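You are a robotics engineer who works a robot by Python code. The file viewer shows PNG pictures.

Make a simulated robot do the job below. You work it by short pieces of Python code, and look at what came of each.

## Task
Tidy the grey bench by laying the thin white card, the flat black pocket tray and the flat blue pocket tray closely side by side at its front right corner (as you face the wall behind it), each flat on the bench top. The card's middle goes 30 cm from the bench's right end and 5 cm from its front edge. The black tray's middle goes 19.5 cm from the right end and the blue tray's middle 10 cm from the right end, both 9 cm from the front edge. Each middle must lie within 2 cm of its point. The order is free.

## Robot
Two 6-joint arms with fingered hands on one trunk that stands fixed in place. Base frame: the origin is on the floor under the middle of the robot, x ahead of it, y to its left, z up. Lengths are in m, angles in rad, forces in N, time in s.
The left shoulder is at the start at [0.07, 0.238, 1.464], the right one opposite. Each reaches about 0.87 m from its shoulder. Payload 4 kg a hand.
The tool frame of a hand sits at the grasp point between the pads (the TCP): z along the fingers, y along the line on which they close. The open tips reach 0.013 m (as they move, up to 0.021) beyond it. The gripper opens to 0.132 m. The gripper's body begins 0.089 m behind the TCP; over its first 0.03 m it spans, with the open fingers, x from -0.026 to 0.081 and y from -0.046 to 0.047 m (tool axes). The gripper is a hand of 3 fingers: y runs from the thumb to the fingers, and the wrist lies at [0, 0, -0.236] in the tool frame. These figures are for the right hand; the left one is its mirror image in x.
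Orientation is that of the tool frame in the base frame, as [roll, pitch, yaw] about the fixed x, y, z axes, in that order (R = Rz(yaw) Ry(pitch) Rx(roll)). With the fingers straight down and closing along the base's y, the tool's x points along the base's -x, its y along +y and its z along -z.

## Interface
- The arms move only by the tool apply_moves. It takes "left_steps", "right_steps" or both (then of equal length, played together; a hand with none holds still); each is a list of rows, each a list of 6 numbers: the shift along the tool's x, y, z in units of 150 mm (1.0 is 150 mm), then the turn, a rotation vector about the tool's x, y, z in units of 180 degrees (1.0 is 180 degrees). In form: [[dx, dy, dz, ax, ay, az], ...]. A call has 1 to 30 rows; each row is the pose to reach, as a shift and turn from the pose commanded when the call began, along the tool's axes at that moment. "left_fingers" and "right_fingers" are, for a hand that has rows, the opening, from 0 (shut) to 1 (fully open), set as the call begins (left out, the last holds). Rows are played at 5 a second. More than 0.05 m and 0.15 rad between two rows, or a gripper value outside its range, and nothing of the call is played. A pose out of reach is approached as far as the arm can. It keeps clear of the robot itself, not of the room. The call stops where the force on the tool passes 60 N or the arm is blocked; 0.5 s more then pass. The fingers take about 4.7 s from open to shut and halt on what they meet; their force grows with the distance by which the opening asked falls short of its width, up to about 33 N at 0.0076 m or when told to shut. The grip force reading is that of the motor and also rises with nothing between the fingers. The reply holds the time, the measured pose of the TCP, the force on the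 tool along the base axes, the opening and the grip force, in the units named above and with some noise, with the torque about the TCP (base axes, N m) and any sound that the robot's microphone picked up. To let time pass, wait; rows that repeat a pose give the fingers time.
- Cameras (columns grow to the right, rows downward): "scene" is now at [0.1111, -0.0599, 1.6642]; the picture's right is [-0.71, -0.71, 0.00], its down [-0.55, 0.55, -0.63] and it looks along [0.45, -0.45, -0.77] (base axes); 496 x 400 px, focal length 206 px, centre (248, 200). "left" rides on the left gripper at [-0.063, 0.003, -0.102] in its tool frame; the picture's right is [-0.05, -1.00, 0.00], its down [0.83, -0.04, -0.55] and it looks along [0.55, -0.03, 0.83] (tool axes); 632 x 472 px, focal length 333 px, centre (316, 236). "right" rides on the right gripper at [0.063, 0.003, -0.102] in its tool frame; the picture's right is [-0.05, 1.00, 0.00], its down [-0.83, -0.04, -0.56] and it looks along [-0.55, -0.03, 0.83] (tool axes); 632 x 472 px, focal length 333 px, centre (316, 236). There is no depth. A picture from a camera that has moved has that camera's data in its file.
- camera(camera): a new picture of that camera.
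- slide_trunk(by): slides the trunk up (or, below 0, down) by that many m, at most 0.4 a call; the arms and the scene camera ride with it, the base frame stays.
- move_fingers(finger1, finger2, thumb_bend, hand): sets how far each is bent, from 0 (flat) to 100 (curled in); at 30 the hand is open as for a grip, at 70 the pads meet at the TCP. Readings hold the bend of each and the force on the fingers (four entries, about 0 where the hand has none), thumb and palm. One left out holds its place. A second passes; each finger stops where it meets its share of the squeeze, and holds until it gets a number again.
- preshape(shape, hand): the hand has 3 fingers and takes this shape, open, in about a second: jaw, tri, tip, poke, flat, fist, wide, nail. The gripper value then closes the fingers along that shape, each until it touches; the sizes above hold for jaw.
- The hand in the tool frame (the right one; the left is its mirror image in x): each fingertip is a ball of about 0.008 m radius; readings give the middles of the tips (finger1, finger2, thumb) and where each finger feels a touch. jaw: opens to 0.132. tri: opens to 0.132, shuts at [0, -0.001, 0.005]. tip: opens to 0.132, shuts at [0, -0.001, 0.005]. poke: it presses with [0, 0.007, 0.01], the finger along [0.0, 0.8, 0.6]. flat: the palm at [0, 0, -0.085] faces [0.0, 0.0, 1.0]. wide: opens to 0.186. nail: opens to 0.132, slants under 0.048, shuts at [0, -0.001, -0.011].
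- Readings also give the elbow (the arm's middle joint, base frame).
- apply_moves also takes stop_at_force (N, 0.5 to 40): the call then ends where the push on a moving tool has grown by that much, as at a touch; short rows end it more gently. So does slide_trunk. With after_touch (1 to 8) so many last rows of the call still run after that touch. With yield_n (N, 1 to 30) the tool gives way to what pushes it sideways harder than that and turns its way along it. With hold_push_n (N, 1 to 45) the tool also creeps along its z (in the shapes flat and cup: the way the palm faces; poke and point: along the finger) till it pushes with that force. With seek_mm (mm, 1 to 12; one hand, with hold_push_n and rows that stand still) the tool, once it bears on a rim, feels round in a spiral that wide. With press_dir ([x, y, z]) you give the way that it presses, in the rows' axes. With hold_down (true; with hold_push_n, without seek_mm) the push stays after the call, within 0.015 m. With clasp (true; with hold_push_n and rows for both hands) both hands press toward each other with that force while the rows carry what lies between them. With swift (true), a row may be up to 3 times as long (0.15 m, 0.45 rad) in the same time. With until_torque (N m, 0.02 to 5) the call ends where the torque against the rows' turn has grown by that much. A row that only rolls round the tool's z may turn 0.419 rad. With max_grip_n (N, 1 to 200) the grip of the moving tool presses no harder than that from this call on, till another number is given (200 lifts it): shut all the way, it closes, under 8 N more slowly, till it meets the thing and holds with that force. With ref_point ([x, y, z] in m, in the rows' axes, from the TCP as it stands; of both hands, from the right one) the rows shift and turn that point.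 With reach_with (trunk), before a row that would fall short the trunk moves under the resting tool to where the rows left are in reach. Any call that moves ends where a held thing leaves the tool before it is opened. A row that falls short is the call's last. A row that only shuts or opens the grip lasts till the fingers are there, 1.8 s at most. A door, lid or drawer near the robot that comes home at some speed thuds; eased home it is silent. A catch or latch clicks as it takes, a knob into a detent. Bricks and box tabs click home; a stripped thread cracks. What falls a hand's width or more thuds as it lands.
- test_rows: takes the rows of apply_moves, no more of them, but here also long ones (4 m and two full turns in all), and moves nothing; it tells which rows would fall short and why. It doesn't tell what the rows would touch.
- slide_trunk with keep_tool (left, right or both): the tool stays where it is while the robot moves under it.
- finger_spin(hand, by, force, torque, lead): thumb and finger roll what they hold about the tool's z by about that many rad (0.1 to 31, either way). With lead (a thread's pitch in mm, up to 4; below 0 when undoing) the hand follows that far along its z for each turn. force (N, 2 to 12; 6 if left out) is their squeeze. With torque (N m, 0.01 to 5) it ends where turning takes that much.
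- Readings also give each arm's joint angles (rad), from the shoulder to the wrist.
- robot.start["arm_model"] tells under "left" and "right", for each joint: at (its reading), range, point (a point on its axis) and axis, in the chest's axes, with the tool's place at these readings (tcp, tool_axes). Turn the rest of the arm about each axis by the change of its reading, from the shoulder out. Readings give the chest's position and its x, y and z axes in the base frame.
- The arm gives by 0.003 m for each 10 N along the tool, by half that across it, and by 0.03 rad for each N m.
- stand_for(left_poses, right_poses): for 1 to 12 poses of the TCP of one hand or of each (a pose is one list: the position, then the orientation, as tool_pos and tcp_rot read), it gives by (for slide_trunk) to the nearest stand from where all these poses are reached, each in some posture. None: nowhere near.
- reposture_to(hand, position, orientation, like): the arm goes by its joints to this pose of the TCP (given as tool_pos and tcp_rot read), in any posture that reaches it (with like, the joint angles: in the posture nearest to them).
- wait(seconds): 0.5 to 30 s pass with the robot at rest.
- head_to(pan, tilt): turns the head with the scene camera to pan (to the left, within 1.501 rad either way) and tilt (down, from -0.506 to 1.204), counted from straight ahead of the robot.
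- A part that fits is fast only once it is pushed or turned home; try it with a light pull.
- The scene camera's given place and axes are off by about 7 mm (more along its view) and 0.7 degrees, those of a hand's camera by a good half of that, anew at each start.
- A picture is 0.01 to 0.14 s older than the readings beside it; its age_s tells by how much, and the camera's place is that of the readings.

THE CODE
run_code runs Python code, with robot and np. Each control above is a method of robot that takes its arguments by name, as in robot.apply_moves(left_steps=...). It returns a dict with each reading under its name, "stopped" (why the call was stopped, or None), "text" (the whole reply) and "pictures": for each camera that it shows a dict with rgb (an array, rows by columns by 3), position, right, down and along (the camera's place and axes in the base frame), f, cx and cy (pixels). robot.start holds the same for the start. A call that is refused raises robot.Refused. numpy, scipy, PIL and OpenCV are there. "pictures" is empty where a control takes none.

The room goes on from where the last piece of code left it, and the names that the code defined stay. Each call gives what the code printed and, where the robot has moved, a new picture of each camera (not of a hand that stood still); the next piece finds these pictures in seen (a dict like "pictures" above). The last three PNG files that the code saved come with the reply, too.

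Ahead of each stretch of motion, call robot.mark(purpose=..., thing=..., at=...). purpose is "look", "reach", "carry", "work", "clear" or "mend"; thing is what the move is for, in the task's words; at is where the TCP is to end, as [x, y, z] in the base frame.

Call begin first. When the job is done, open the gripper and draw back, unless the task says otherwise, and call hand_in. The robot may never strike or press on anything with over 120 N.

Request:
begin()

```text
The code runs in /workdir/runs/start0.
time_s: 0.0
left_tool_pos: [0.5447, 0.2366, 1.0039]
left_tcp_rot: [3.14, -0.002, -3.14]
left_contact_force: [-0.4, 0.1, 0.4]
left_moment: [0.01, 0.01, 0.0]
left_gripper_width: 0.1317
left_grip_force: 0.0
left_shape: jaw
left_bend: [30.0, 30.0, 30.0]
left_finger forces: [0.0, 0.0, 0.0, 0.0, 0.0, 0.1]
left_fingertips: [[-0.012, 0.074, 0.0049], [0.0121, 0.0749, 0.0052], [0.0004, -0.0743, 0.0039]]
left_joint angles: [0.429, 0.0, 0.0, 1.417, 0.0, -1.847, 1.571]
left_elbow: [0.2312, 0.2371, 1.184]
right_tool_pos: [0.3356, -0.5099, 1.0045]
right_tcp_rot: [3.14, -0.002, 3.141]
right_contact_force: [-0.9, 0.1, 0.1]
right_moment: [0.03, 0.04, 0.01]
right_gripper_width: 0.1319
right_grip_force: 0.1
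right_shape: jaw
right_bend: [30.0, 30.0, 30.0]
right_finger forces: [0.1, 0.1, 0.0, 0.0, 0.0, 0.1]
right_fingertips: [[0.012, 0.0739, 0.0049], [-0.0118, 0.0734, 0.0052], [-0.0001, -0.0747, 0.0041]]
right_joint angles: [-0.642, 1.497, 0.0, 1.82, 1.319, -0.969, -1.267]
right_elbow: [0.0811, -0.5565, 1.4273]
trunk travel left (down, up): [-0.909, 0.031]
chest position: [0.0022, -0.0016, 1.4625]
chest axes: [[1.0, -0.0004, -0.0021], [0.0004, 1.0, 0.0012], [0.0021, -0.0012, 1.0]]
head pan, tilt: [-0.787, 0.883]
at 0 s; pictures: scene, right, left
```

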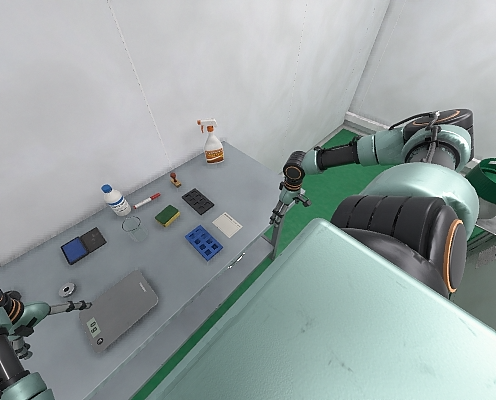

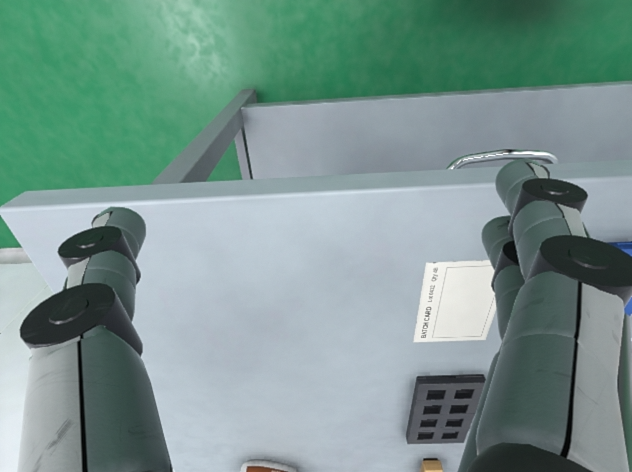

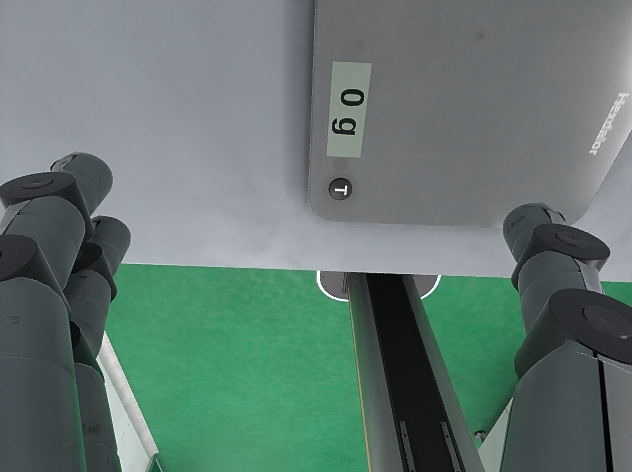

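```python
from PIL import Image
import cv2
S=robot.start
print(S.keys())
for k,p in S['pictures'].items():
    print(k,{a:(b if a!='rgb' else b.shape) for a,b in p.items()})
print(S['arm_model'])
P=S['pictures']
def up(p,box,s,name):
    im=Image.fromarray(np.asarray(p['rgb']).astype('uint8')).crop(box)
    im=im.resize((im.width*s,im.height*s),Image.BICUBIC); im.save(name)
up(P['scene'],(130,110,330,310),5,'a.png')
up(P['right'],(0,0,632,472),2,'b.png')
```

```text
dict_keys(['stopped', 'text', 'time_s', 'left_tool_pos', 'left_tcp_rot', 'left_contact_force', 'left_moment', 'left_gripper_width', 'left_grip_force', 'left_shape', 'left_bend', 'left_finger forces', 'left_fingertips', 'left_joint angles', 'left_elbow', 'right_tool_pos', 'right_tcp_rot', 'right_contact_force', 'right_moment', 'right_gripper_width', 'right_grip_force', 'right_shape', 'right_bend', 'right_finger forces', 'right_fingertips', 'right_joint angles', 'right_elbow', 'trunk travel left (down, up)', 'chest position', 'chest axes', 'head pan, tilt', 'pictures', 'arm_model'])
scene {'position': array([ 0.1111, -0.0599,  1.6642]), 'right': array([-7.087e-01, -7.055e-01,  7.000e-04]), 'down': array([-0.5462,  0.548 , -0.6336]), 'along': array([ 0.4466, -0.4494, -0.7737]), 'f': 206.5, 'cx': 248.0, 'cy': 200.0, 'age_s': 0.134, 'rgb': (400, 496, 3)}
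right {'position': array([ 0.2701, -0.5071,  1.1067]), 'right': array([0.0519, 0.9986, 0.0011]), 'down': array([ 0.8301, -0.0438,  0.5558]), 'along': array([ 0.5551, -0.0279, -0.8313]), 'f': 333.3, 'cx': 316.0, 'cy': 236.0, 'age_s': 0.133, 'rgb': (472, 632, 3)}
left {'position': array([0.6072, 0.2394, 1.1059]), 'right': array([ 0.0511, -0.9987, -0.0011]), 'down': array([-0.8302, -0.0431,  0.5559]), 'along': array([-0.5552, -0.0275, -0.8313]), 'f': 333.3, 'cx': 316.0, 'cy': 236.0, 'age_s': 0.109, 'rgb': (472, 632, 3)}
{'left': {'at': [0.42918, 0.00052, 0.0, 1.41773, 0.00052, -1.84569, 1.57062], 'range': [[-1.15192, 2.96706], [-0.40143, 2.56563], [0.0, 0.0], [0.03491, 2.51327], [-2.86234, 2.86234], [-2.00713, 2.00713], [-3.00197, 3.00197]], 'point': [[0.0669, 0.1696, 0.0004], [0.0669, 0.2394, 0.0003], [0.1071, 0.2393, -0.0871], [0.2281, 0.2392, -0.2784], [0.3334, 0.2392, -0.2794], [0.5397, 0.2393, -0.2205], [0.5398, 0.2393, -0.2755]], 'axis': [[0.0, -1.0, 0.0012], [0.9084, 0.0005, 0.418], [0.0, 0.0, 0.0], [0.0002, -1.0, 0.0007], [-0.9616, -0.0004, -0.2746], [0.0001, -1.0, 0.0012], [-0.0032, 0.0012, 1.0]], 'slides': [False, False, False, False, False, False, False], 'tcp': [0.5404, 0.239, -0.4569], 'tool_axes': [[-1.0, 0.0, -0.0032], [0.0, 1.0, -0.0012], [0.0032, -0.0012, -1.0]]}, 'right': {'at': [-0.64263, 1.49767, 0.0, 1.81985, 1.32017, -0.96796, -1.26781], 'range': [[-1.15192, 2.96706], [-0.40143, 2.56563], [0.0, 0.0], [0.03491, 2.51327], [-2.86234, 2.86234], [-2.00713, 2.00713], [-3.00197, 3.00197]], 'point': [[0.0669, -0.1662, 0.0008], [0.0669, -0.236, 0.0009], [0.0627, -0.3319, -0.0047], [0.0769, -0.5557, -0.0354], [0.1611, -0.5599, -0.0986], [0.3301, -0.5073, -0.2197], [0.3303, -0.5073, -0.2747]], 'axis': [[0.0, -1.0, 0.0012], [-0.8018, 0.0007, 0.5976], [0.0, 0.0, 0.0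], [0.596, -0.0722, 0.7998], [0.7879, 0.2451, -0.565], [0.2982, -0.9545, 0.0018], [0.0029, -0.001, -1.0]], 'slides': [False, False, False, False, False, False, False], 'tcp': [0.3308, -0.5075, -0.4561], 'tool_axes': [[-1.0, 0.0002, -0.0029], [0.0002, 1.0, -0.001], [0.0029, -0.001, -1.0]]}}
at 0 s; pictures: a.png, b.png
```

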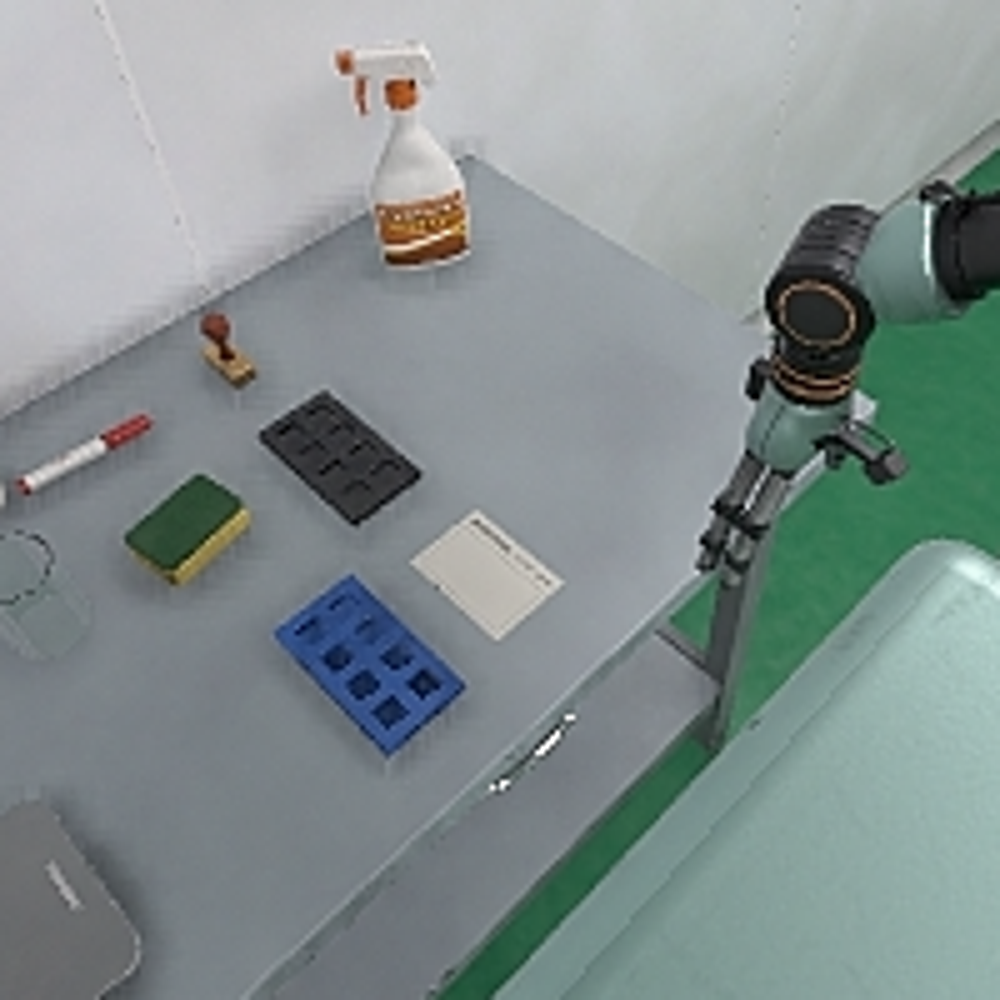

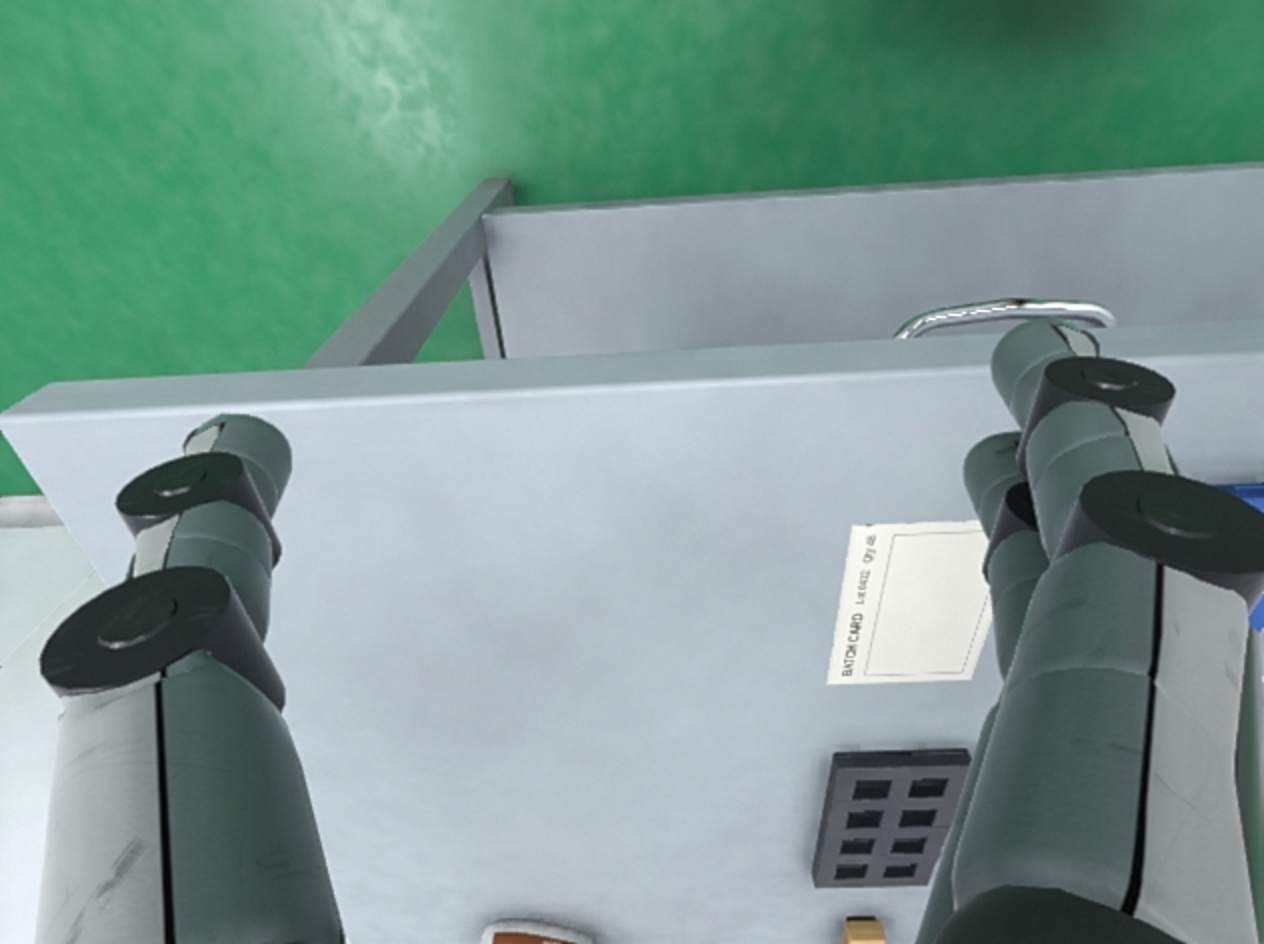

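```python
def ray(p,u,v):
    d=np.array(p['along'])+np.array(p['right'])*(u-p['cx'])/p['f']+np.array(p['down'])*(v-p['cy'])/p['f']
    return np.array(p['position'],float),d/np.linalg.norm(d)
def tri(*obs):
    A=np.zeros((3,3));b=np.zeros(3);rs=[]
    for p,u,v in obs:
        o,d=ray(p,u,v);M=np.eye(3)-np.outer(d,d);A+=M;b+=M@o;rs.append((o,M))
    x=np.linalg.solve(A,b)
    return x,[float(np.linalg.norm(M@(x-o))) for o,M in rs]
def onz(p,u,v,z):
    o,d=ray(p,u,v);return o+d*(z-o[2])/d[2]
def proj(p,X):
    d=np.array(X)-p['position'];w=d@p['along']
    return np.array([p['cx']+p['f']*(d@p['right'])/w,p['cy']+p['f']*(d@p['down'])/w])
np.set_printoptions(precision=4,suppress=True,linewidth=150)
sc=lambda x,y:(P['scene'],130+x/5,110+y/5)
rc=lambda x,y:(P['right'],x/2,y/2)
for n,a,b in [('card fr',(475,509),(829,684)),('card nr',(566,582),(851,525)),('card fl',(411,563),(972,679)),('blk fr',(326,390),(813,886)),('blk nr',(424,471),(833,768)),('corner',(876,402),(0,418))]:
    print(n,tri(sc(*a),rc(*b)))
up(P['right'],(380,230,520,472),5,'a.png')
up(P['scene'],(170,175,260,275),11,'b.png')
up(P['scene'],(0,200,200,400),5,'c.png')
```

```text
card fr (array([ 0.6126, -0.4042,  0.8398]), [0.0015782063334480144, 0.0015782063334481402])
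card nr (array([ 0.4871, -0.4077,  0.8423]), [0.0021074428832200173, 0.0021074428832200585])
card fl (array([ 0.607 , -0.3197,  0.8431]), [0.0004755439173519986, 0.0004755439173521634])
blk fr (array([ 0.8401, -0.3929,  0.8506]), [0.0009717569105929122, 0.0009717569105926806])
blk nr (array([ 0.6794, -0.396 ,  0.8515]), [0.0007022671778260892, 0.0007022671778263408])
corner (array([ 0.4259, -0.8392,  0.8032]), [0.005419556615957844, 0.0054195566159579225])
at 0 s; pictures: a.png, b.png, c.png
```

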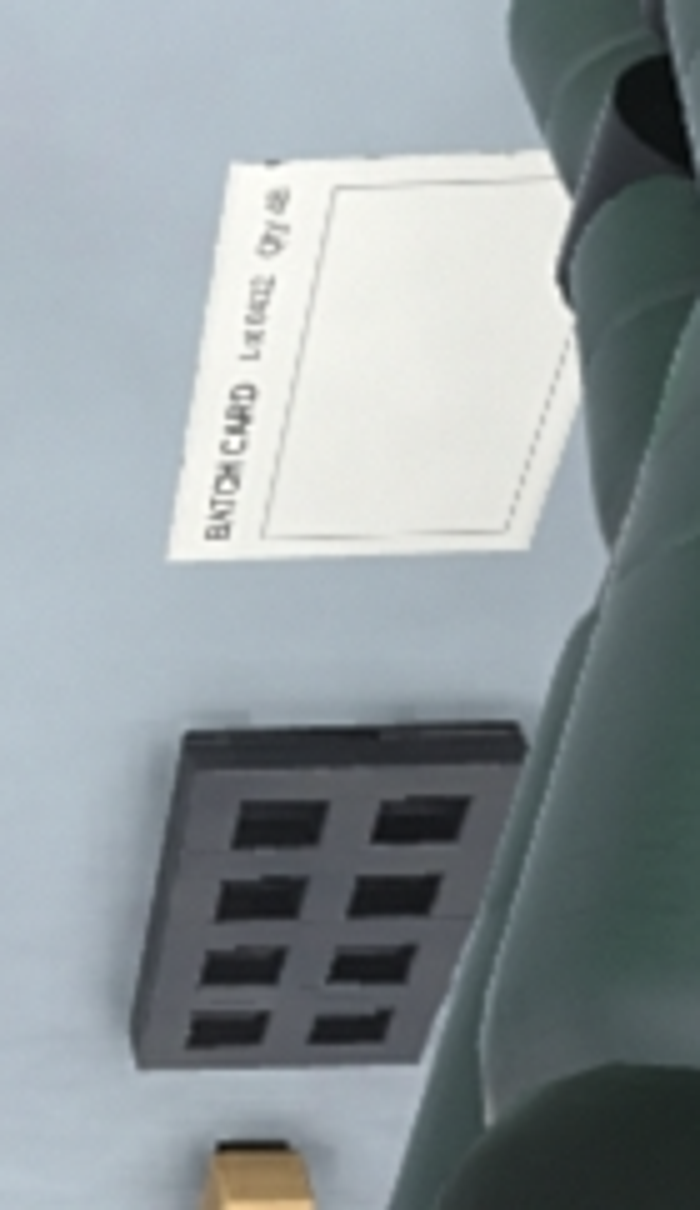

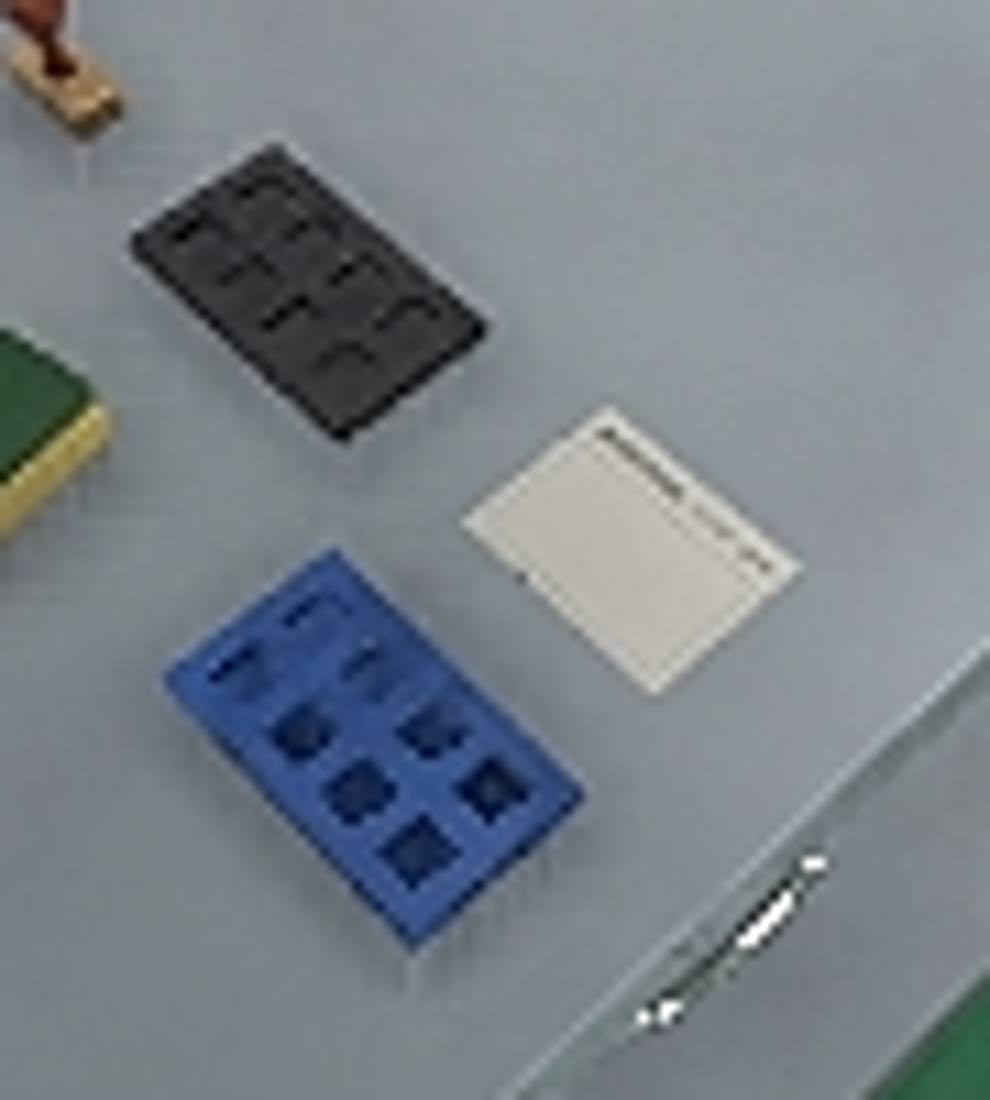

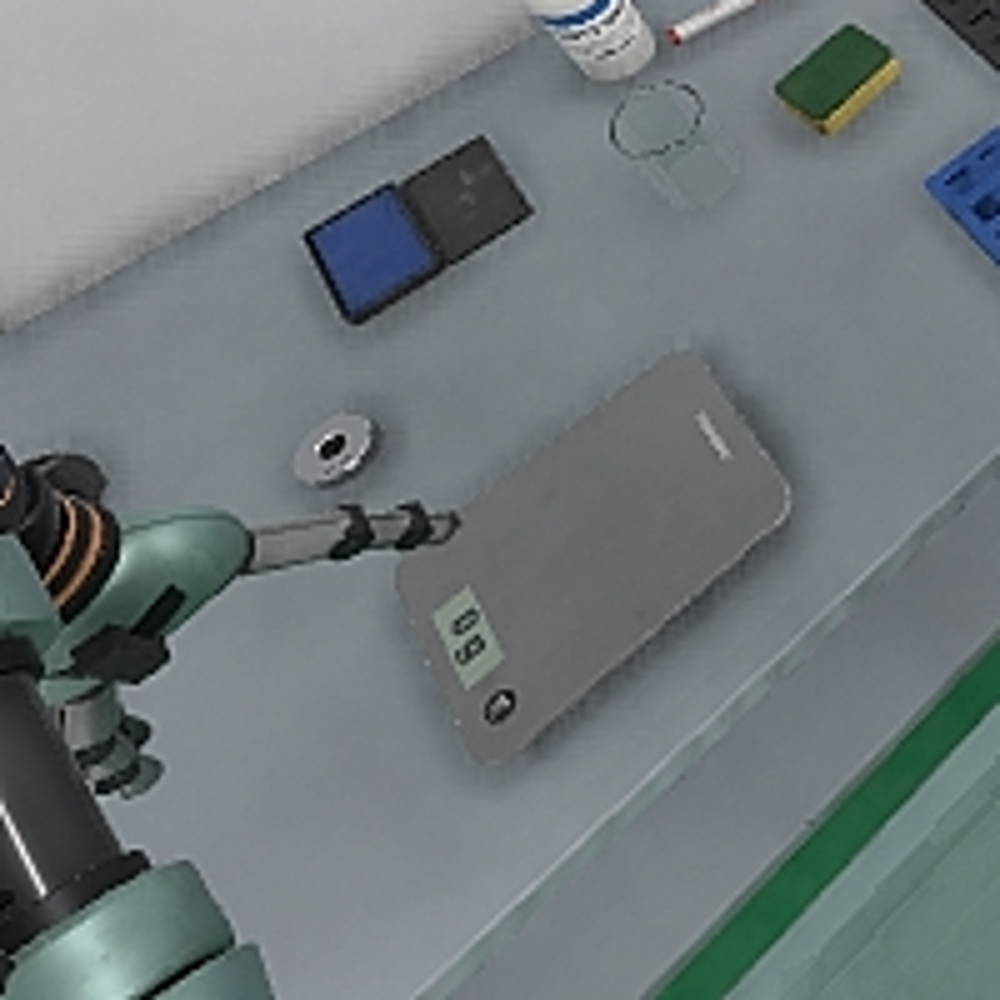

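```python
Z=0.842
s2=lambda x,y:(P['scene'],170+x/11,175+y/11)
r2=lambda x,y:(P['right'],380+x/5,230+y/5)
print('card',[onz(*s2(*a),Z) for a in [(606,404),(806,567),(656,696),(460,521)]])
print('card R',[onz(*r2(*a),Z) for a in [(167,561),(231,162),(528,549)]])
print('blk',[onz(*s2(*a),Z+.012) for a in [(276,142),(490,320),(340,434),(127,240)]])
print('blk R top',[onz(*r2(*a),Z+.012) for a in [(140,1068),(188,770),(420,1063)]])
print('blk R bot',[onz(*r2(*a),Z) for a in [(131,1040),(185,731),(519,721)]])
print('blue',[onz(*s2(*a),Z+.015) for a in [(333,545),(585,790),(410,950),(160,680)]])
print('edge R',[onz(*rc(*a),Z) for a in [(0,420),(330,403),(700,381),(980,367),(1250,355),(50,505),(100,582)]])
print('edge S',[onz(*sc(*a),Z) for a in [(470,153),(600,237),(740,325),(876,402),(690,580),(500,760),(250,992),(200,303),(0,415)]])
print('edge L',[onz(P['left'],*a,Z) for a in [(130,264),(300,269),(500,276)]])
def topview(p,z,name,xr=(0.3,1.1),yr=(-0.9,0.0),s=1200):
    W=int((yr[1]-yr[0])*s);H=int((xr[1]-xr[0])*s)
    yy,xx=np.meshgrid(yr[1]-(np.arange(W)+.5)/s,xr[1]-(np.arange(H)+.5)/s)
    D=np.stack([xx,yy,np.full_like(xx,z)],-1)-p['position']
    w=D@p['along'];w[w<1e-3]=1e-3
    u=p['cx']+p['f']*(D@p['right'])/w-.5;v=p['cy']+p['f']*(D@p['down'])/w-.5
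    im=cv2.remap(np.asarray(p['rgb']).astype('uint8'),u.astype('f4'),v.astype('f4'),cv2.INTER_CUBIC)
    for x in np.arange(np.ceil(xr[0]*10)/10,xr[1],.1):
        r=int((xr[1]-x)*s);cv2.line(im,(0,r),(W,r),(255,255,0),1);cv2.putText(im,'%.1f'%x,(2,r-2),0,.5,(255,0,0))
    for y in np.arange(np.ceil(yr[0]*10)/10,yr[1],.1):
        c=int((yr[1]-y)*s);cv2.line(im,(c,0),(c,H),(255,255,0),1);cv2.putText(im,'%.1f'%y,(c+2,12),0,.5,(255,0,0))
    Image.fromarray(im).save(name)
topview(P['scene'],Z,'a.png');topview(P['right'],Z,'b.png')
```

```text
card [array([ 0.6129, -0.4051,  0.842 ]), array([ 0.4886, -0.4087,  0.842 ]), array([ 0.4879, -0.3229,  0.842 ]), array([ 0.6104, -0.3199,  0.842 ])]
card R [array([ 0.608 , -0.4059,  0.842 ]), array([ 0.4847, -0.4066,  0.842 ]), array([ 0.6082, -0.3193,  0.842 ])]
blk [array([ 0.837 , -0.3906,  0.854 ]), array([ 0.6784, -0.394 ,  0.854 ]), array([ 0.6755, -0.3076,  0.854 ]), array([ 0.8353, -0.3046,  0.854 ])]
blk R top [array([ 0.8364, -0.3922,  0.854 ]), array([ 0.6765, -0.3959,  0.854 ]), array([ 0.8379, -0.3053,  0.854 ])]
blk R bot [array([ 0.8445, -0.3915,  0.842 ]), array([ 0.6779, -0.3935,  0.842 ]), array([ 0.6782, -0.3057,  0.842 ])]
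blue [array([ 0.6296, -0.2702,  0.857 ]), array([ 0.47  , -0.2714,  0.857 ]), array([ 0.4669, -0.1836,  0.857 ]), array([ 0.6271, -0.1827,  0.857 ])]
edge R [array([ 0.4034, -0.8007,  0.842 ]), array([ 0.4027, -0.6487,  0.842 ]), array([ 0.4006, -0.4838,  0.842 ]), array([ 0.4002, -0.3629,  0.842 ]), array([ 0.4006, -0.2487,  0.842 ]), array([ 0.4513, -0.8038,  0.842 ]), array([ 0.5027, -0.8046,  0.842 ])]
edge S [array([ 1.0647, -0.7897,  0.842 ]), array([ 0.8175, -0.7879,  0.842 ]), array([ 0.5945, -0.7893,  0.842 ]), array([ 0.4157, -0.8006,  0.842 ]), array([ 0.409 , -0.4922,  0.842 ]), array([ 0.4048, -0.2504,  0.842 ]), array([ 0.4033, -0.0075,  0.842 ]), array([ 1.0635, -0.3737,  0.842 ]), array([ 1.0616, -0.1307,  0.842 ])]
edge L [array([0.3872, 0.4165, 0.842 ]), array([0.3897, 0.2449, 0.842 ]), array([0.3911, 0.038 , 0.842 ])]
at 0 s; pictures: a.png, b.png
```

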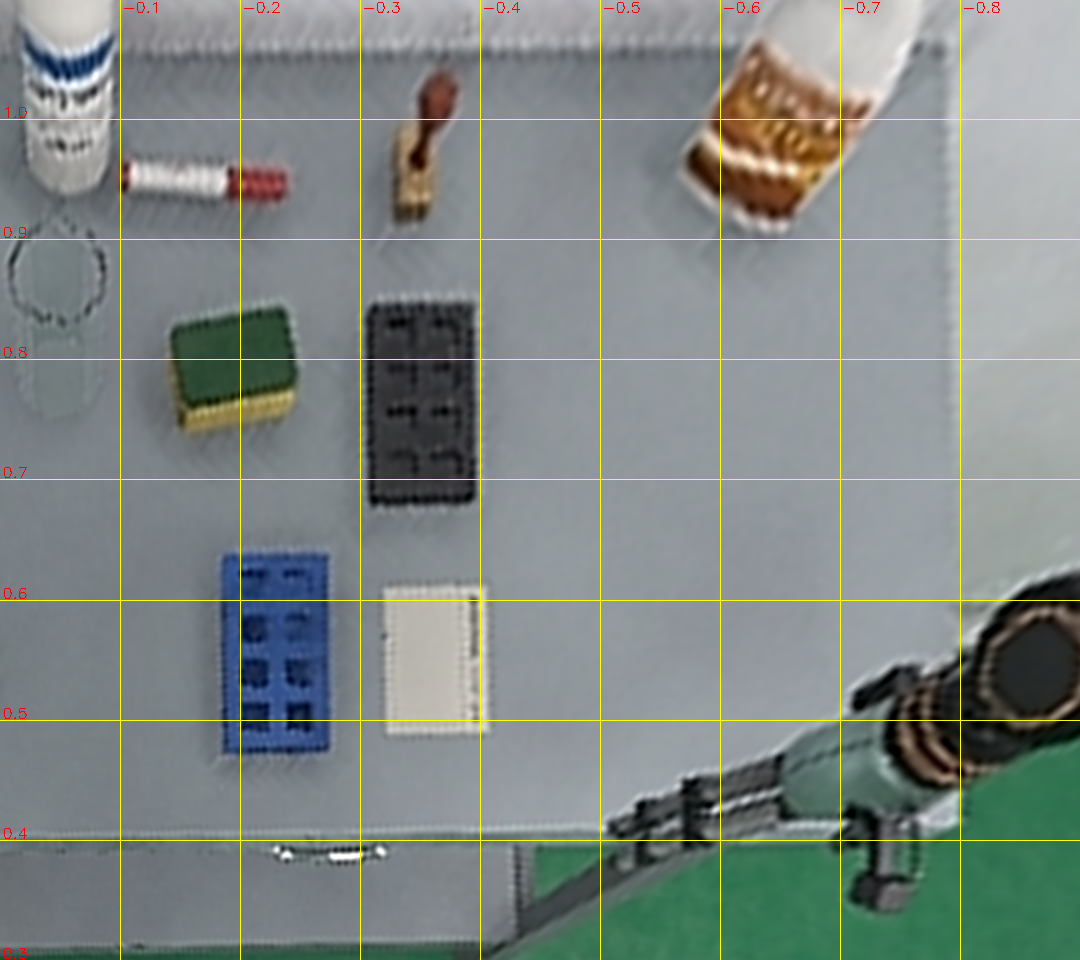

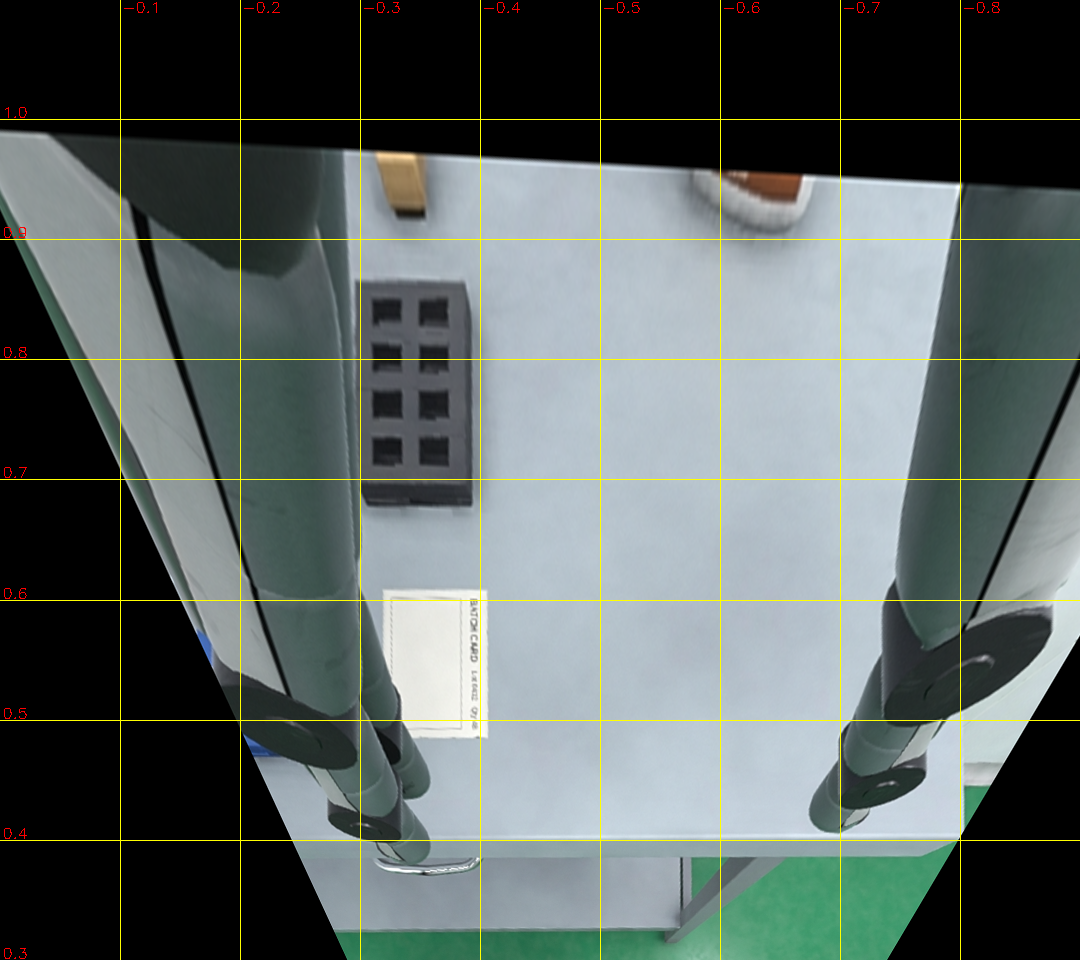

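```python
from scipy.spatial.transform import Rotation as Rot, Slerp
R0=np.diag([-1.,1,-1])
def Rt(tilt=0,yaw=0,roll=0):  # tilt>0: fingers lean to +x
    return Rot.from_euler('z',yaw,degrees=True).as_matrix()@Rot.from_euler('x',roll,degrees=True).as_matrix()@Rot.from_euler('y',-tilt,degrees=True).as_matrix()@R0
def pose(p,R): return [float(a) for a in p]+[float(a) for a in Rot.from_matrix(R).as_euler('xyz')]
print(Rt(10)[:,2])
for n,p,R in [('blue',(0.548,-0.227,0.863),Rt()),('blue tgt',(0.49,-0.70,0.863),Rt()),('blk tgt',(0.44,-0.605,0.863),Rt(8)),('card',(0.548,-0.363,0.863),Rt())]+[('blk x%.2f t%d'%(x,t),(x,-0.349,0.863),Rt(t)) for x in (0.70,0.72,0.74,0.757) for t in (0,5,10,15,20)]:
    r=robot.stand_for(right_poses=[pose(p,R)])
    print(n,r['text'])
```

```text
[ 0.1736  0.     -0.9848]
blue by: -0.2
blue tgt by: None
blk tgt by: -0.3
card by: -0.2
blk x0.70 t0 by: None
blk x0.70 t5 by: None
blk x0.70 t10 by: -0.3
blk x0.70 t15 by: -0.3
blk x0.70 t20 by: -0.3
blk x0.72 t0 by: None
blk x0.72 t5 by: None
blk x0.72 t10 by: None
blk x0.72 t15 by: -0.3
blk x0.72 t20 by: -0.3
blk x0.74 t0 by: None
blk x0.74 t5 by: None
blk x0.74 t10 by: None
blk x0.74 t15 by: None
blk x0.74 t20 by: -0.3
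blk x0.76 t0 by: None
blk x0.76 t5 by: None
blk x0.76 t10 by: None
blk x0.76 t15 by: None
blk x0.76 t20 by: None
at 0 s; pictures: scene
```

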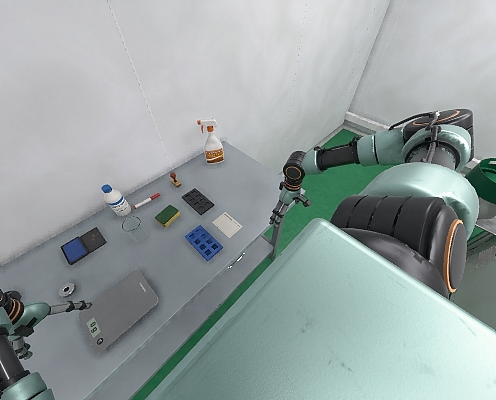

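```python
from scipy.optimize import least_squares
AM=S['arm_model'];C0=np.array(S['chest position']);CA=np.array(S['chest axes'])
def fk(h,q,dz=0):
    m=AM[h];R=np.eye(3);t=np.zeros(3);pts=[]
    for i in range(7):
        p=np.array(m['point'][i]);a=np.array(m['axis'][i]);pts.append(R@p+t)
        if np.linalg.norm(a)<.5: continue
        Ri=Rot.from_rotvec(a/np.linalg.norm(a)*(q[i]-m['at'][i])).as_matrix()
        t=t+R@(p-Ri@p);R=R@Ri
    W=lambda x:CA.T@x+C0+[0,0,dz]
    return W(R@np.array(m['tcp'])+t),CA.T@R@np.array(m['tool_axes']).T,[W(x) for x in pts]
def ik(h,p,R,dz,q0=None):
    m=AM[h];q0=np.array(m['at'] if q0 is None else q0);idx=[0,1,3,4,5,6];rg=np.array(m['range'])[idx]
    def f(x):
        q=np.zeros(7);q[idx]=x;a,b,_=fk(h,q,dz)
        return np.r_[a-p,.3*Rot.from_matrix(b@R.T).as_rotvec()]
    s=least_squares(f,np.clip(q0[idx],rg[:,0]+1e-3,rg[:,1]-1e-3),bounds=(rg[:,0],rg[:,1]));q=np.zeros(7);q[idx]=s.x
    return q,np.linalg.norm(s.fun)
for h in ('left','right'):
    q=None
    for dz in np.arange(0,-.36,-.05):
        q,e=ik(h,np.array(S[h+'_tool_pos']),R0,dz,q);print(h,round(dz,2),q,round(e,4),fk(h,q,dz)[2][3])
def chain(wps,dz,q):
    for (n0,p0,a),(n,p1,b) in zip(wps[:-1],wps[1:]):
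        sl=Slerp([0,1],Rot.from_matrix([a,b]));em=0
        for s in np.linspace(0,1,8):
            q,e=ik('right',np.array(p0)*(1-s)+np.array(p1)*s,sl(s).as_matrix(),dz,q);em=max(e,em)
        print(n,q,round(em,4),fk('right',q,dz)[2][3])
for dz in (-.26,-.3,-.33):
    print(dz)
    q,_=ik('right',np.array(S['right_tool_pos']),R0,dz)
    chain([('s',S['right_tool_pos'],R0),('over',(.51,-.227,.93),Rt(4)),('blue',(.515,-.227,.863),Rt(4)),('bt',(.457,-.7,.863),Rt(4)),('overk',(.70,-.349,.92),Rt(10)),('blk',(.705,-.349,.863),Rt(10)),('kt',(.44,-.605,.863),Rt(10)),('card',(.548,-.363,.863),R0),('ct',(.46,-.5,.863),R0)],dz,q)
```

```text
left 0.0 [ 0.4392 -0.0023  0.      1.3998 -0.0021 -1.8389  1.5715] 0.0 [0.2326 0.2369 1.1855]
left -0.05 [ 0.4786 -0.0025  0.      1.5015 -0.0024 -1.9799  1.5713] 0.0 [0.2434 0.2369 1.1422]
left -0.1 [ 0.5184 -0.0029  0.      1.5382 -0.003  -2.0071  1.5711] 0.0284 [0.254  0.2367 1.0993]
left -0.15 [ 0.5652 -0.0035  0.      1.5526 -0.0042 -2.0071  1.5708] 0.0626 [0.2662 0.2365 1.0583]
left -0.2 [ 0.6315 -0.0045  0.      1.5422 -0.0059 -2.0071  1.5705] 0.0954 [0.2826 0.2362 1.0219]
left -0.25 [ 0.7479 -0.0048  0.      1.4585 -0.0065 -2.0071  1.5706] 0.1262 [0.3092 0.2361 0.9983]
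left -0.3 [ 1.6847 -0.0019  0.      0.0349  0.0002 -1.9634  1.5729] 0.1237 [0.3843 0.237  1.2291]
left -0.35 [ 1.7715 -0.0019  0.      0.0349  0.0004 -2.0071  1.5729] 0.1171 [0.3774 0.237  1.2062]
right 0.0 [-0.5563  1.3971  0.      1.8052  1.2636 -1.0708 -1.3076] 0.0 [ 0.065  -0.5533  1.4001]
right -0.05 [-0.5581  1.5707  0.      1.8337  1.4149 -1.0736 -1.2666] 0.021 [ 0.0943 -0.5582  1.3971]
right -0.1 [-0.4069  1.5707  0.      1.8489  1.4614 -1.2592 -1.2728] 0.0396 [ 0.0964 -0.5582  1.3511]
right -0.15 [-0.2468  1.5707  0.      1.8601  1.5094 -1.4411 -1.2754] 0.0521 [ 0.0979 -0.5582  1.3056]
right -0.2 [-0.0806  1.5707  0.      1.8661  1.5586 -1.6138 -1.2753] 0.0584 [ 0.0987 -0.5582  1.2605]
right -0.25 [ 0.0891  1.5706  0.      1.8659  1.6081 -1.7743 -1.2734] 0.0583 [ 0.0987 -0.5582  1.2156]
right -0.3 [ 0.2584  1.5707  0.      1.8595  1.6563 -1.9199 -1.2701] 0.0515 [ 0.0978 -0.5582  1.1706]
right -0.35 [ 0.3908  1.6083  0.      1.8474  1.7262 -2.0071 -1.2717] 0.0383 [ 0.092  -0.5579  1.1355]
-0.26
over [ 0.3617 -0.2677  0.      1.9367 -0.4204 -2.0071 -1.7406] 0.0869 [ 0.2064 -0.1529  0.9245]
blue [ 0.3749 -0.0529  0.      1.7901 -0.0663 -2.0071 -1.5882] 0.0869 [ 0.2141 -0.2207  0.9161]
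bt [ 0.5883  1.0061  0.      0.8682  0.8271 -1.6487 -2.1507] 0.0415 [ 0.189  -0.5084  1.0769]
overk [ 1.0486  0.2045  0.      0.8657  0.1329 -1.7485 -1.7053] 0.0 [ 0.3559 -0.3028  1.0724]
blk [ 1.0195  0.1951  0.      0.739   0.1292 -1.5933 -1.715 ] 0.0 [ 0.3525 -0.2999  1.0638]
kt [-0.1567  1.4238  0.      1.5046  1.4468 -1.2307 -1.6408] 0.0 [ 0.0911 -0.5547  1.1519]
card [ 0.5589  0.3633  0.      1.486   0.3628 -2.0071 -1.598 ] 0.0217 [ 0.2532 -0.3516  0.9648]
ct [ 0.2836  0.8983  0.      1.6188  0.9099 -1.8841 -1.5318] 0.0217 [ 0.1535 -0.4884  1.0196]
-0.3
over [ 0.3541  0.4595  0.      2.0723  0.7525 -2.0071 -1.2005] 0.1129 [ 0.1966 -0.3798  0.9039]
blue [ 0.3927 -0.0909  0.      1.8347 -0.1306 -2.0071 -1.613 ] 0.1129 [ 0.2188 -0.2086  0.8795]
bt [ 0.6296  1.0411  0.      0.919   0.8346 -1.734  -2.1304] 0.0686 [ 0.1885 -0.5143  1.0497]
overk [ 1.1067  0.2061  0.      0.8843  0.1265 -1.8247 -1.7056] 0.0 [ 0.3629 -0.3033  1.0493]
blk [ 1.0538  0.1995  0.      0.8012  0.1277 -1.6893 -1.7105] 0.0 [ 0.3569 -0.3012  1.0337]
kt [-0.1982  1.5707  0.      1.5141  1.594  -1.2091 -1.6325] 0.0052 [ 0.0982 -0.5582  1.157 ]
card [-0.7902  2.5656  0.      1.6847  2.609  -0.6073 -1.5662] 0.0522 [ 0.281  -0.4123  1.3309]
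ct [-0.6659  2.2017  0.      1.6522  2.1465 -0.8589 -1.4845] 0.0522 [ 0.2092 -0.4965  1.2931]
-0.33
over [ 0.3825  0.6109  0.      2.1428  0.966  -2.0071 -1.0626] 0.1221 [ 0.1947 -0.4215  0.9006]
blue [ 0.3906 -0.225   0.      1.8995 -0.3552 -2.0071 -1.7065] 0.1221 [ 0.2157 -0.1662  0.8555]
bt [ 0.6814  1.0575  0.      0.9404  0.8217 -1.7996 -2.1266] 0.0877 [ 0.1913 -0.5169  1.0296]
overk [ 1.1586  0.2059  0.      0.8821  0.119  -1.874  -1.7078] 0.0 [ 0.3684 -0.3033  1.0347]
blk [ 1.0905  0.2014  0.      0.8273  0.1243 -1.7518 -1.7093] 0.0 [ 0.3613 -0.3019  1.0144]
kt [-0.1087  1.5707  0.      1.5118  1.5897 -1.3059 -1.6332] 0.0088 [ 0.0986 -0.5582  1.1297]
card [-0.7215  2.5656  0.      1.6933  2.6006 -0.6707 -1.5518] 0.0504 [ 0.269  -0.4123  1.315 ]
ct [-0.5729  2.182   0.      1.6665  2.1274 -0.9452 -1.4746] 0.0504 [ 0.1937 -0.5002  1.2713]
at 0 s; pictures: none, as the robot has not moved
```

```python
for dz in (-.18,-.2,-.22):
    print(dz)
    q,_=ik('right',np.array([.52,-.227,.92]),Rt(7),dz,[.4,0,0,1.5,0,-1.9,-1.57])
    chain([('s',(.52,-.227,.92),Rt(7)),('over',(.52,-.227,.92),Rt(7)),('blue',(.53,-.227,.863),Rt(7)),('up',(.53,-.227,.89),Rt(7)),('bt',(.472,-.704,.89),Rt(7)),('bt',(.472,-.704,.863),Rt(7)),('bt',(.472,-.704,.91),Rt(7)),('overk',(.70,-.349,.91),Rt(11)),('blk',(.705,-.349,.863),Rt(11)),('up',(.70,-.349,.89),Rt(11)),('kt',(.44,-.605,.89),Rt(11)),('kt',(.44,-.605,.863),Rt(11)),('card',(.548,-.363,.89),R0),('card',(.548,-.363,.863),R0),('ct',(.46,-.5,.863),R0)],dz,q)
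    for t in (20,25,30,35):
        q,e=ik('left',np.array(S['left_tool_pos']),Rt(t),dz);print('left',t,q,round(e,4),fk('left',q,dz)[2][3])
last=S
def cur(h='right'):
    return np.array(last[h+'_tool_pos']),Rot.from_euler('xyz',last[h+'_tcp_rot']).as_matrix()
def path(wps,h='right',step=.035,n=None,blend=.02):
    """rows through waypoints [(p,R)], rounded corners, eased ends"""
    p0,Ra=cur(h);ps=[p0]+[np.array(w[0],float) for w in wps];Rs=Rot.from_matrix([Ra]+[w[1] for w in wps])
    L=[max(np.linalg.norm(ps[i+1]-ps[i]),(Rs[i+1]*Rs[i].inv()).magnitude()/3,1e-5) for i in range(len(wps))]
    s=np.r_[0,np.cumsum(L)];T=s[-1];sl=Slerp(s,Rs);ps=np.array(ps)
    if n is None: n=max(2,int(np.ceil(1.3*T/step)))
    u=np.arange(1,n+1)/n;u=.45*u+.55*(3*u*u-2*u**3)
    at=lambda x:np.array([np.interp(x,s,ps[:,k]) for k in range(3)])
    rows=[]
    for x in np.minimum(u*T,T):
        b=min(blend,x,T-x);p=np.mean([at(x+d) for d in np.linspace(-b,b,9)],0)
        rows.append([float(a) for a in np.r_[Ra.T@(p-p0)/.15,Rot.from_matrix(Ra.T@sl(x).as_matrix()).as_rotvec()/np.pi]])
    return rows
def tips(h='right'):
    p,R=cur(h);return np.array(last[h+'_fingertips'])@R.T+p
def show(r):
    global last;last=r
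    print('t',r['time_s'],'stopped',r['stopped'])
    for l in r['text'].split('\n'):
        if not l.startswith(('left_','chest axes','head','time_s')): print('  ',l)
    print('   tips',tips().tolist().__repr__() if False else np.round(tips(),4).tolist())
rr=path([((.515,-.227,.92),Rt(7))],step=.042)
ll=path([(S['left_tool_pos'],Rt(30))],'left',n=len(rr))
print(len(rr),robot.test_rows(left_steps=ll,right_steps=rr)['text'])
```

```text
-0.18
over [ 0.3602 -0.0422  0.      1.7989 -0.0478 -2.0071 -1.5827] 0.014 [ 0.2099 -0.2241  0.9938]
blue [ 0.3362 -0.0336  0.      1.6741 -0.0345 -1.8881 -1.5749] 0.014 [ 0.203  -0.2269  0.9905]
up [ 0.3677 -0.0352  0.      1.7197 -0.037  -1.9651 -1.5769] 0.0 [ 0.2121 -0.2264  0.9948]
bt [ 0.6319  0.9285  0.      0.6932  0.7779 -1.4802 -2.238 ] 0.0 [ 0.2065 -0.4943  1.1457]
bt [ 0.6644  0.8913  0.      0.5894  0.7411 -1.4095 -2.2856] 0.0 [ 0.2167 -0.487   1.1428]
bt [ 0.6234  0.9537  0.      0.7503  0.798  -1.5272 -2.2112] 0.0 [ 0.2015 -0.4991  1.1498]
overk [ 0.9509  0.1966  0.      0.7604  0.1424 -1.5294 -1.7133] 0.0 [ 0.3422 -0.3003  1.1247]
blk [ 1.0002  0.1837  0.      0.5209  0.1301 -1.3395 -1.7347] 0.0 [ 0.3504 -0.2963  1.138 ]
up [ 0.9478  0.1929  0.      0.7032  0.1407 -1.4694 -1.7187] 0.0 [ 0.3419 -0.2992  1.1237]
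kt [-0.0899  1.2282  0.      1.4446  1.2656 -1.2487 -1.6967] 0.0 [ 0.089  -0.5395  1.173 ]
kt [-0.0522  1.1359  0.      1.3956  1.1821 -1.2563 -1.7383] 0.0 [ 0.0917 -0.5283  1.1465]
card [ 0.5193  0.3235  0.      1.431   0.3025 -1.9571 -1.6191] 0.0 [ 0.2458 -0.3396  1.034 ]
card [ 0.4951  0.3115  0.      1.3831  0.2876 -1.8864 -1.6315] 0.0 [ 0.2403 -0.3359  1.0287]
ct [ 0.2157  0.784   0.      1.5039  0.7748 -1.739  -1.6192] 0.0 [ 0.1467 -0.464   1.0677]
left 20 [ 0.412  -0.0052  0.      1.9821 -0.0064 -2.0071  1.5685] 0.0166 [0.225  0.236  1.0012]
left 25 [ 0.386  -0.0048  0.      2.0507 -0.0054 -2.0002  1.5686] 0.0 [0.2176 0.2362 0.9972]
left 30 [ 0.3213 -0.0053  0.      2.1131 -0.0057 -1.9107  1.5681] 0.0 [0.1988 0.236  0.9882]
left 35 [ 0.2535 -0.0058  0.      2.1678 -0.0058 -1.8104  1.5676] 0.0 [0.1786 0.2358 0.9801]
-0.2
over [ 0.3684 -0.0489  0.      1.8207 -0.0587 -2.0071 -1.5871] 0.0277 [ 0.2122 -0.222   0.9751]
blue [ 0.359  -0.0348  0.      1.7085 -0.0363 -1.9452 -1.5764] 0.0277 [ 0.2096 -0.2265  0.9736]
up [ 0.3898 -0.037   0.      1.7469 -0.0398 -2.0071 -1.5786] 0.0035 [ 0.2184 -0.2258  0.9781]
bt [ 0.6234  0.9537  0.      0.7503  0.798  -1.5272 -2.2112] 0.0035 [ 0.2015 -0.4991  1.1298]
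bt [ 0.6377  0.9191  0.      0.6697  0.7696 -1.4629 -2.2489] 0.0 [ 0.2087 -0.4925  1.1246]
bt [ 0.6248  0.9768  0.      0.7958  0.8128 -1.5718 -2.1898] 0.0 [ 0.1981 -0.5033  1.135 ]
overk [ 0.9602  0.1998  0.      0.8061  0.1433 -1.5842 -1.7091] 0.0 [ 0.3435 -0.3013  1.1074]
blk [ 0.9838  0.188   0.      0.6149  0.1333 -1.4169 -1.7263] 0.0 [ 0.3477 -0.2976  1.1135]
up [ 0.9509  0.1966  0.      0.7604  0.1424 -1.5294 -1.7133] 0.0 [ 0.3422 -0.3003  1.1047]
kt [-0.1261  1.308   0.      1.4755  1.3397 -1.2295 -1.669 ] 0.0 [ 0.0881 -0.5471  1.1766]
kt [-0.0794  1.2029  0.      1.4327  1.2425 -1.2523 -1.707 ] 0.0 [ 0.0896 -0.5367  1.1457]
card [ 0.5409  0.3318  0.      1.4609  0.3134 -2.007  -1.6106] 0.0002 [ 0.2507 -0.3421  1.0186]
card [ 0.5124  0.3205  0.      1.4194  0.2987 -1.939  -1.6222] 0.0002 [ 0.2442 -0.3387  1.0125]
ct [ 0.2267  0.8148  0.      1.539   0.8097 -1.7756 -1.595 ] 0.0 [ 0.1475 -0.4709  1.0554]
left 20 [ 0.4286 -0.0066  0.      1.9946 -0.0085 -2.0071  1.5675] 0.0293 [0.2297 0.2356 0.9838]
left 25 [ 0.4059 -0.0057  0.      2.0636 -0.0068 -2.0071  1.5679] 0.0111 [0.2233 0.2359 0.9803]
left 30 [ 0.3689 -0.0054  0.      2.1266 -0.006  -1.9718  1.5679] 0.0 [0.2127 0.236  0.9747]
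left 35 [ 0.3017 -0.006   0.      2.184  -0.0062 -1.8747  1.5674] 0.0 [0.193  0.2358 0.9658]
-0.22
over [ 0.3777 -0.0592  0.      1.8417 -0.0755 -2.0071 -1.5939] 0.0413 [ 0.2148 -0.2187  0.9566]
blue [ 0.3849 -0.0359  0.      1.739  -0.0382 -2.0016 -1.5779] 0.0413 [ 0.217  -0.2261  0.9573]
up [ 0.399  -0.0414  0.      1.7666 -0.047  -2.0071 -1.5813] 0.0173 [ 0.221  -0.2244  0.9595]
bt [ 0.6248  0.9768  0.      0.7958  0.8128 -1.5718 -2.1898] 0.0173 [ 0.1981 -0.5033  1.115 ]
bt [ 0.6251  0.9451  0.      0.7318  0.7916 -1.5111 -2.2199] 0.0 [ 0.203  -0.4975  1.1083]
bt [ 0.635   0.9973  0.      0.8321  0.8222 -1.6152 -2.1731] 0.0 [ 0.1962 -0.5069  1.1207]
overk [ 0.9745  0.2027  0.      0.8427  0.1436 -1.6349 -1.7058] 0.0 [ 0.3456 -0.3022  1.0914]
blk [ 0.9802  0.1917  0.      0.6843  0.1354 -1.4826 -1.72  ] 0.0 [ 0.347  -0.2988  1.0926]
up [ 0.9602  0.1998  0.      0.8061  0.1433 -1.5842 -1.7091] 0.0 [ 0.3435 -0.3013  1.0874]
kt [-0.1839  1.4107  0.      1.5022  1.438  -1.185  -1.6445] 0.0 [ 0.089  -0.5541  1.1873]
kt [-0.1121  1.2784  0.      1.4652  1.3121 -1.2381 -1.6783] 0.0 [ 0.0883 -0.5445  1.1478]
card [ 0.5523  0.3499  0.      1.4751  0.3416 -2.0071 -1.6037] 0.0133 [ 0.2524 -0.3476  1.0023]
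card [ 0.5331  0.3289  0.      1.4511  0.3095 -1.9903 -1.6135] 0.0133 [ 0.2489 -0.3412  0.9969]
ct [ 0.2415  0.8446  0.      1.5697  0.8443 -1.8117 -1.5721] 0.0 [ 0.1489 -0.4773  1.0435]
left 20 [ 0.4473 -0.009   0.      2.005  -0.0123 -2.0071  1.5658] 0.0418 [0.2348 0.2348 0.9669]
left 25 [ 0.4242 -0.0073  0.      2.0745 -0.0093 -2.0071  1.5666] 0.0236 [0.2284 0.2353 0.9631]
left 30 [ 0.406  -0.006   0.      2.137  -0.0069 -2.0071  1.5674] 0.0051 [0.2233 0.2358 0.9603]
left 35 [ 0.3532 -0.0061  0.      2.196  -0.0065 -1.9382  1.5671] 0.0 [0.2082 0.2357 0.9525]
11 every row is in reach
left fingertips at the last pose, as now bent (base frame): [[0.557, 0.312, 1.007], [0.536, 0.312, 0.995], [0.545, 0.163, 1.002]]
right fingertips at the last pose, as now bent (base frame): [[0.501, -0.152, 0.915], [0.525, -0.152, 0.918], [0.513, -0.301, 0.918]]
at 0 s; pictures: scene
```

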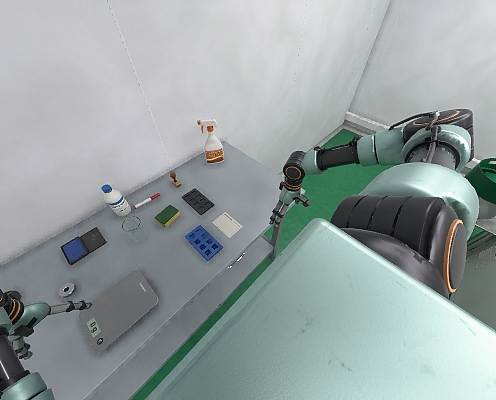

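```python
views=[(S,P['right'])];sviews=[(S,P['scene'])]
robot.mark(purpose='reach',thing='flat blue pocket tray',at=[.53,-.227,.862])
rr=path([((.52,-.227,.905),Rt(8))],step=.042)
ll=path([(S['left_tool_pos'],Rt(30))],'left',n=len(rr))
show(robot.apply_moves(left_steps=ll,right_steps=rr,right_fingers=.86))
print(last['pictures'].keys())
```

```text
t 3.5 stopped None
   right_tool_pos: [0.5148, -0.2271, 0.9071]
   right_tcp_rot: [-3.139, 0.141, -3.14]
   right_contact_force: [-0.7, 0.3, -0.2]
   right_moment: [-0.05, -0.04, 0.02]
   right_gripper_width: 0.1125
   right_grip_force: 0.0
   right_shape: jaw
   right_bend: [36.0, 36.0, 36.0]
   right_finger forces: [0.1, 0.1, 0.0, 0.0, 0.0, 0.1]
   right_fingertips: [[0.0119, 0.064, 0.0049], [-0.0115, 0.0638, 0.0049], [0.0001, -0.0661, 0.0036]]
   right_joint angles: [0.201, -0.028, 0.0, 1.424, -0.03, -1.484, -1.567]
   right_elbow: [0.161, -0.2299, 1.1579]
   left joints allow a turn about the tool's z of: [4.538, -1.396]
   right joints allow a turn about the tool's z of: [4.538, -1.396]
   trunk travel left (down, up): [-0.909, 0.031]
   chest position: [0.0026, -0.0007, 1.4632]
   tips [[0.5036, -0.1631, 0.9004], [0.5268, -0.1633, 0.9037], [0.5153, -0.2932, 0.9037]]
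dict_keys([])
at 3 s; pictures: scene, right, left
```

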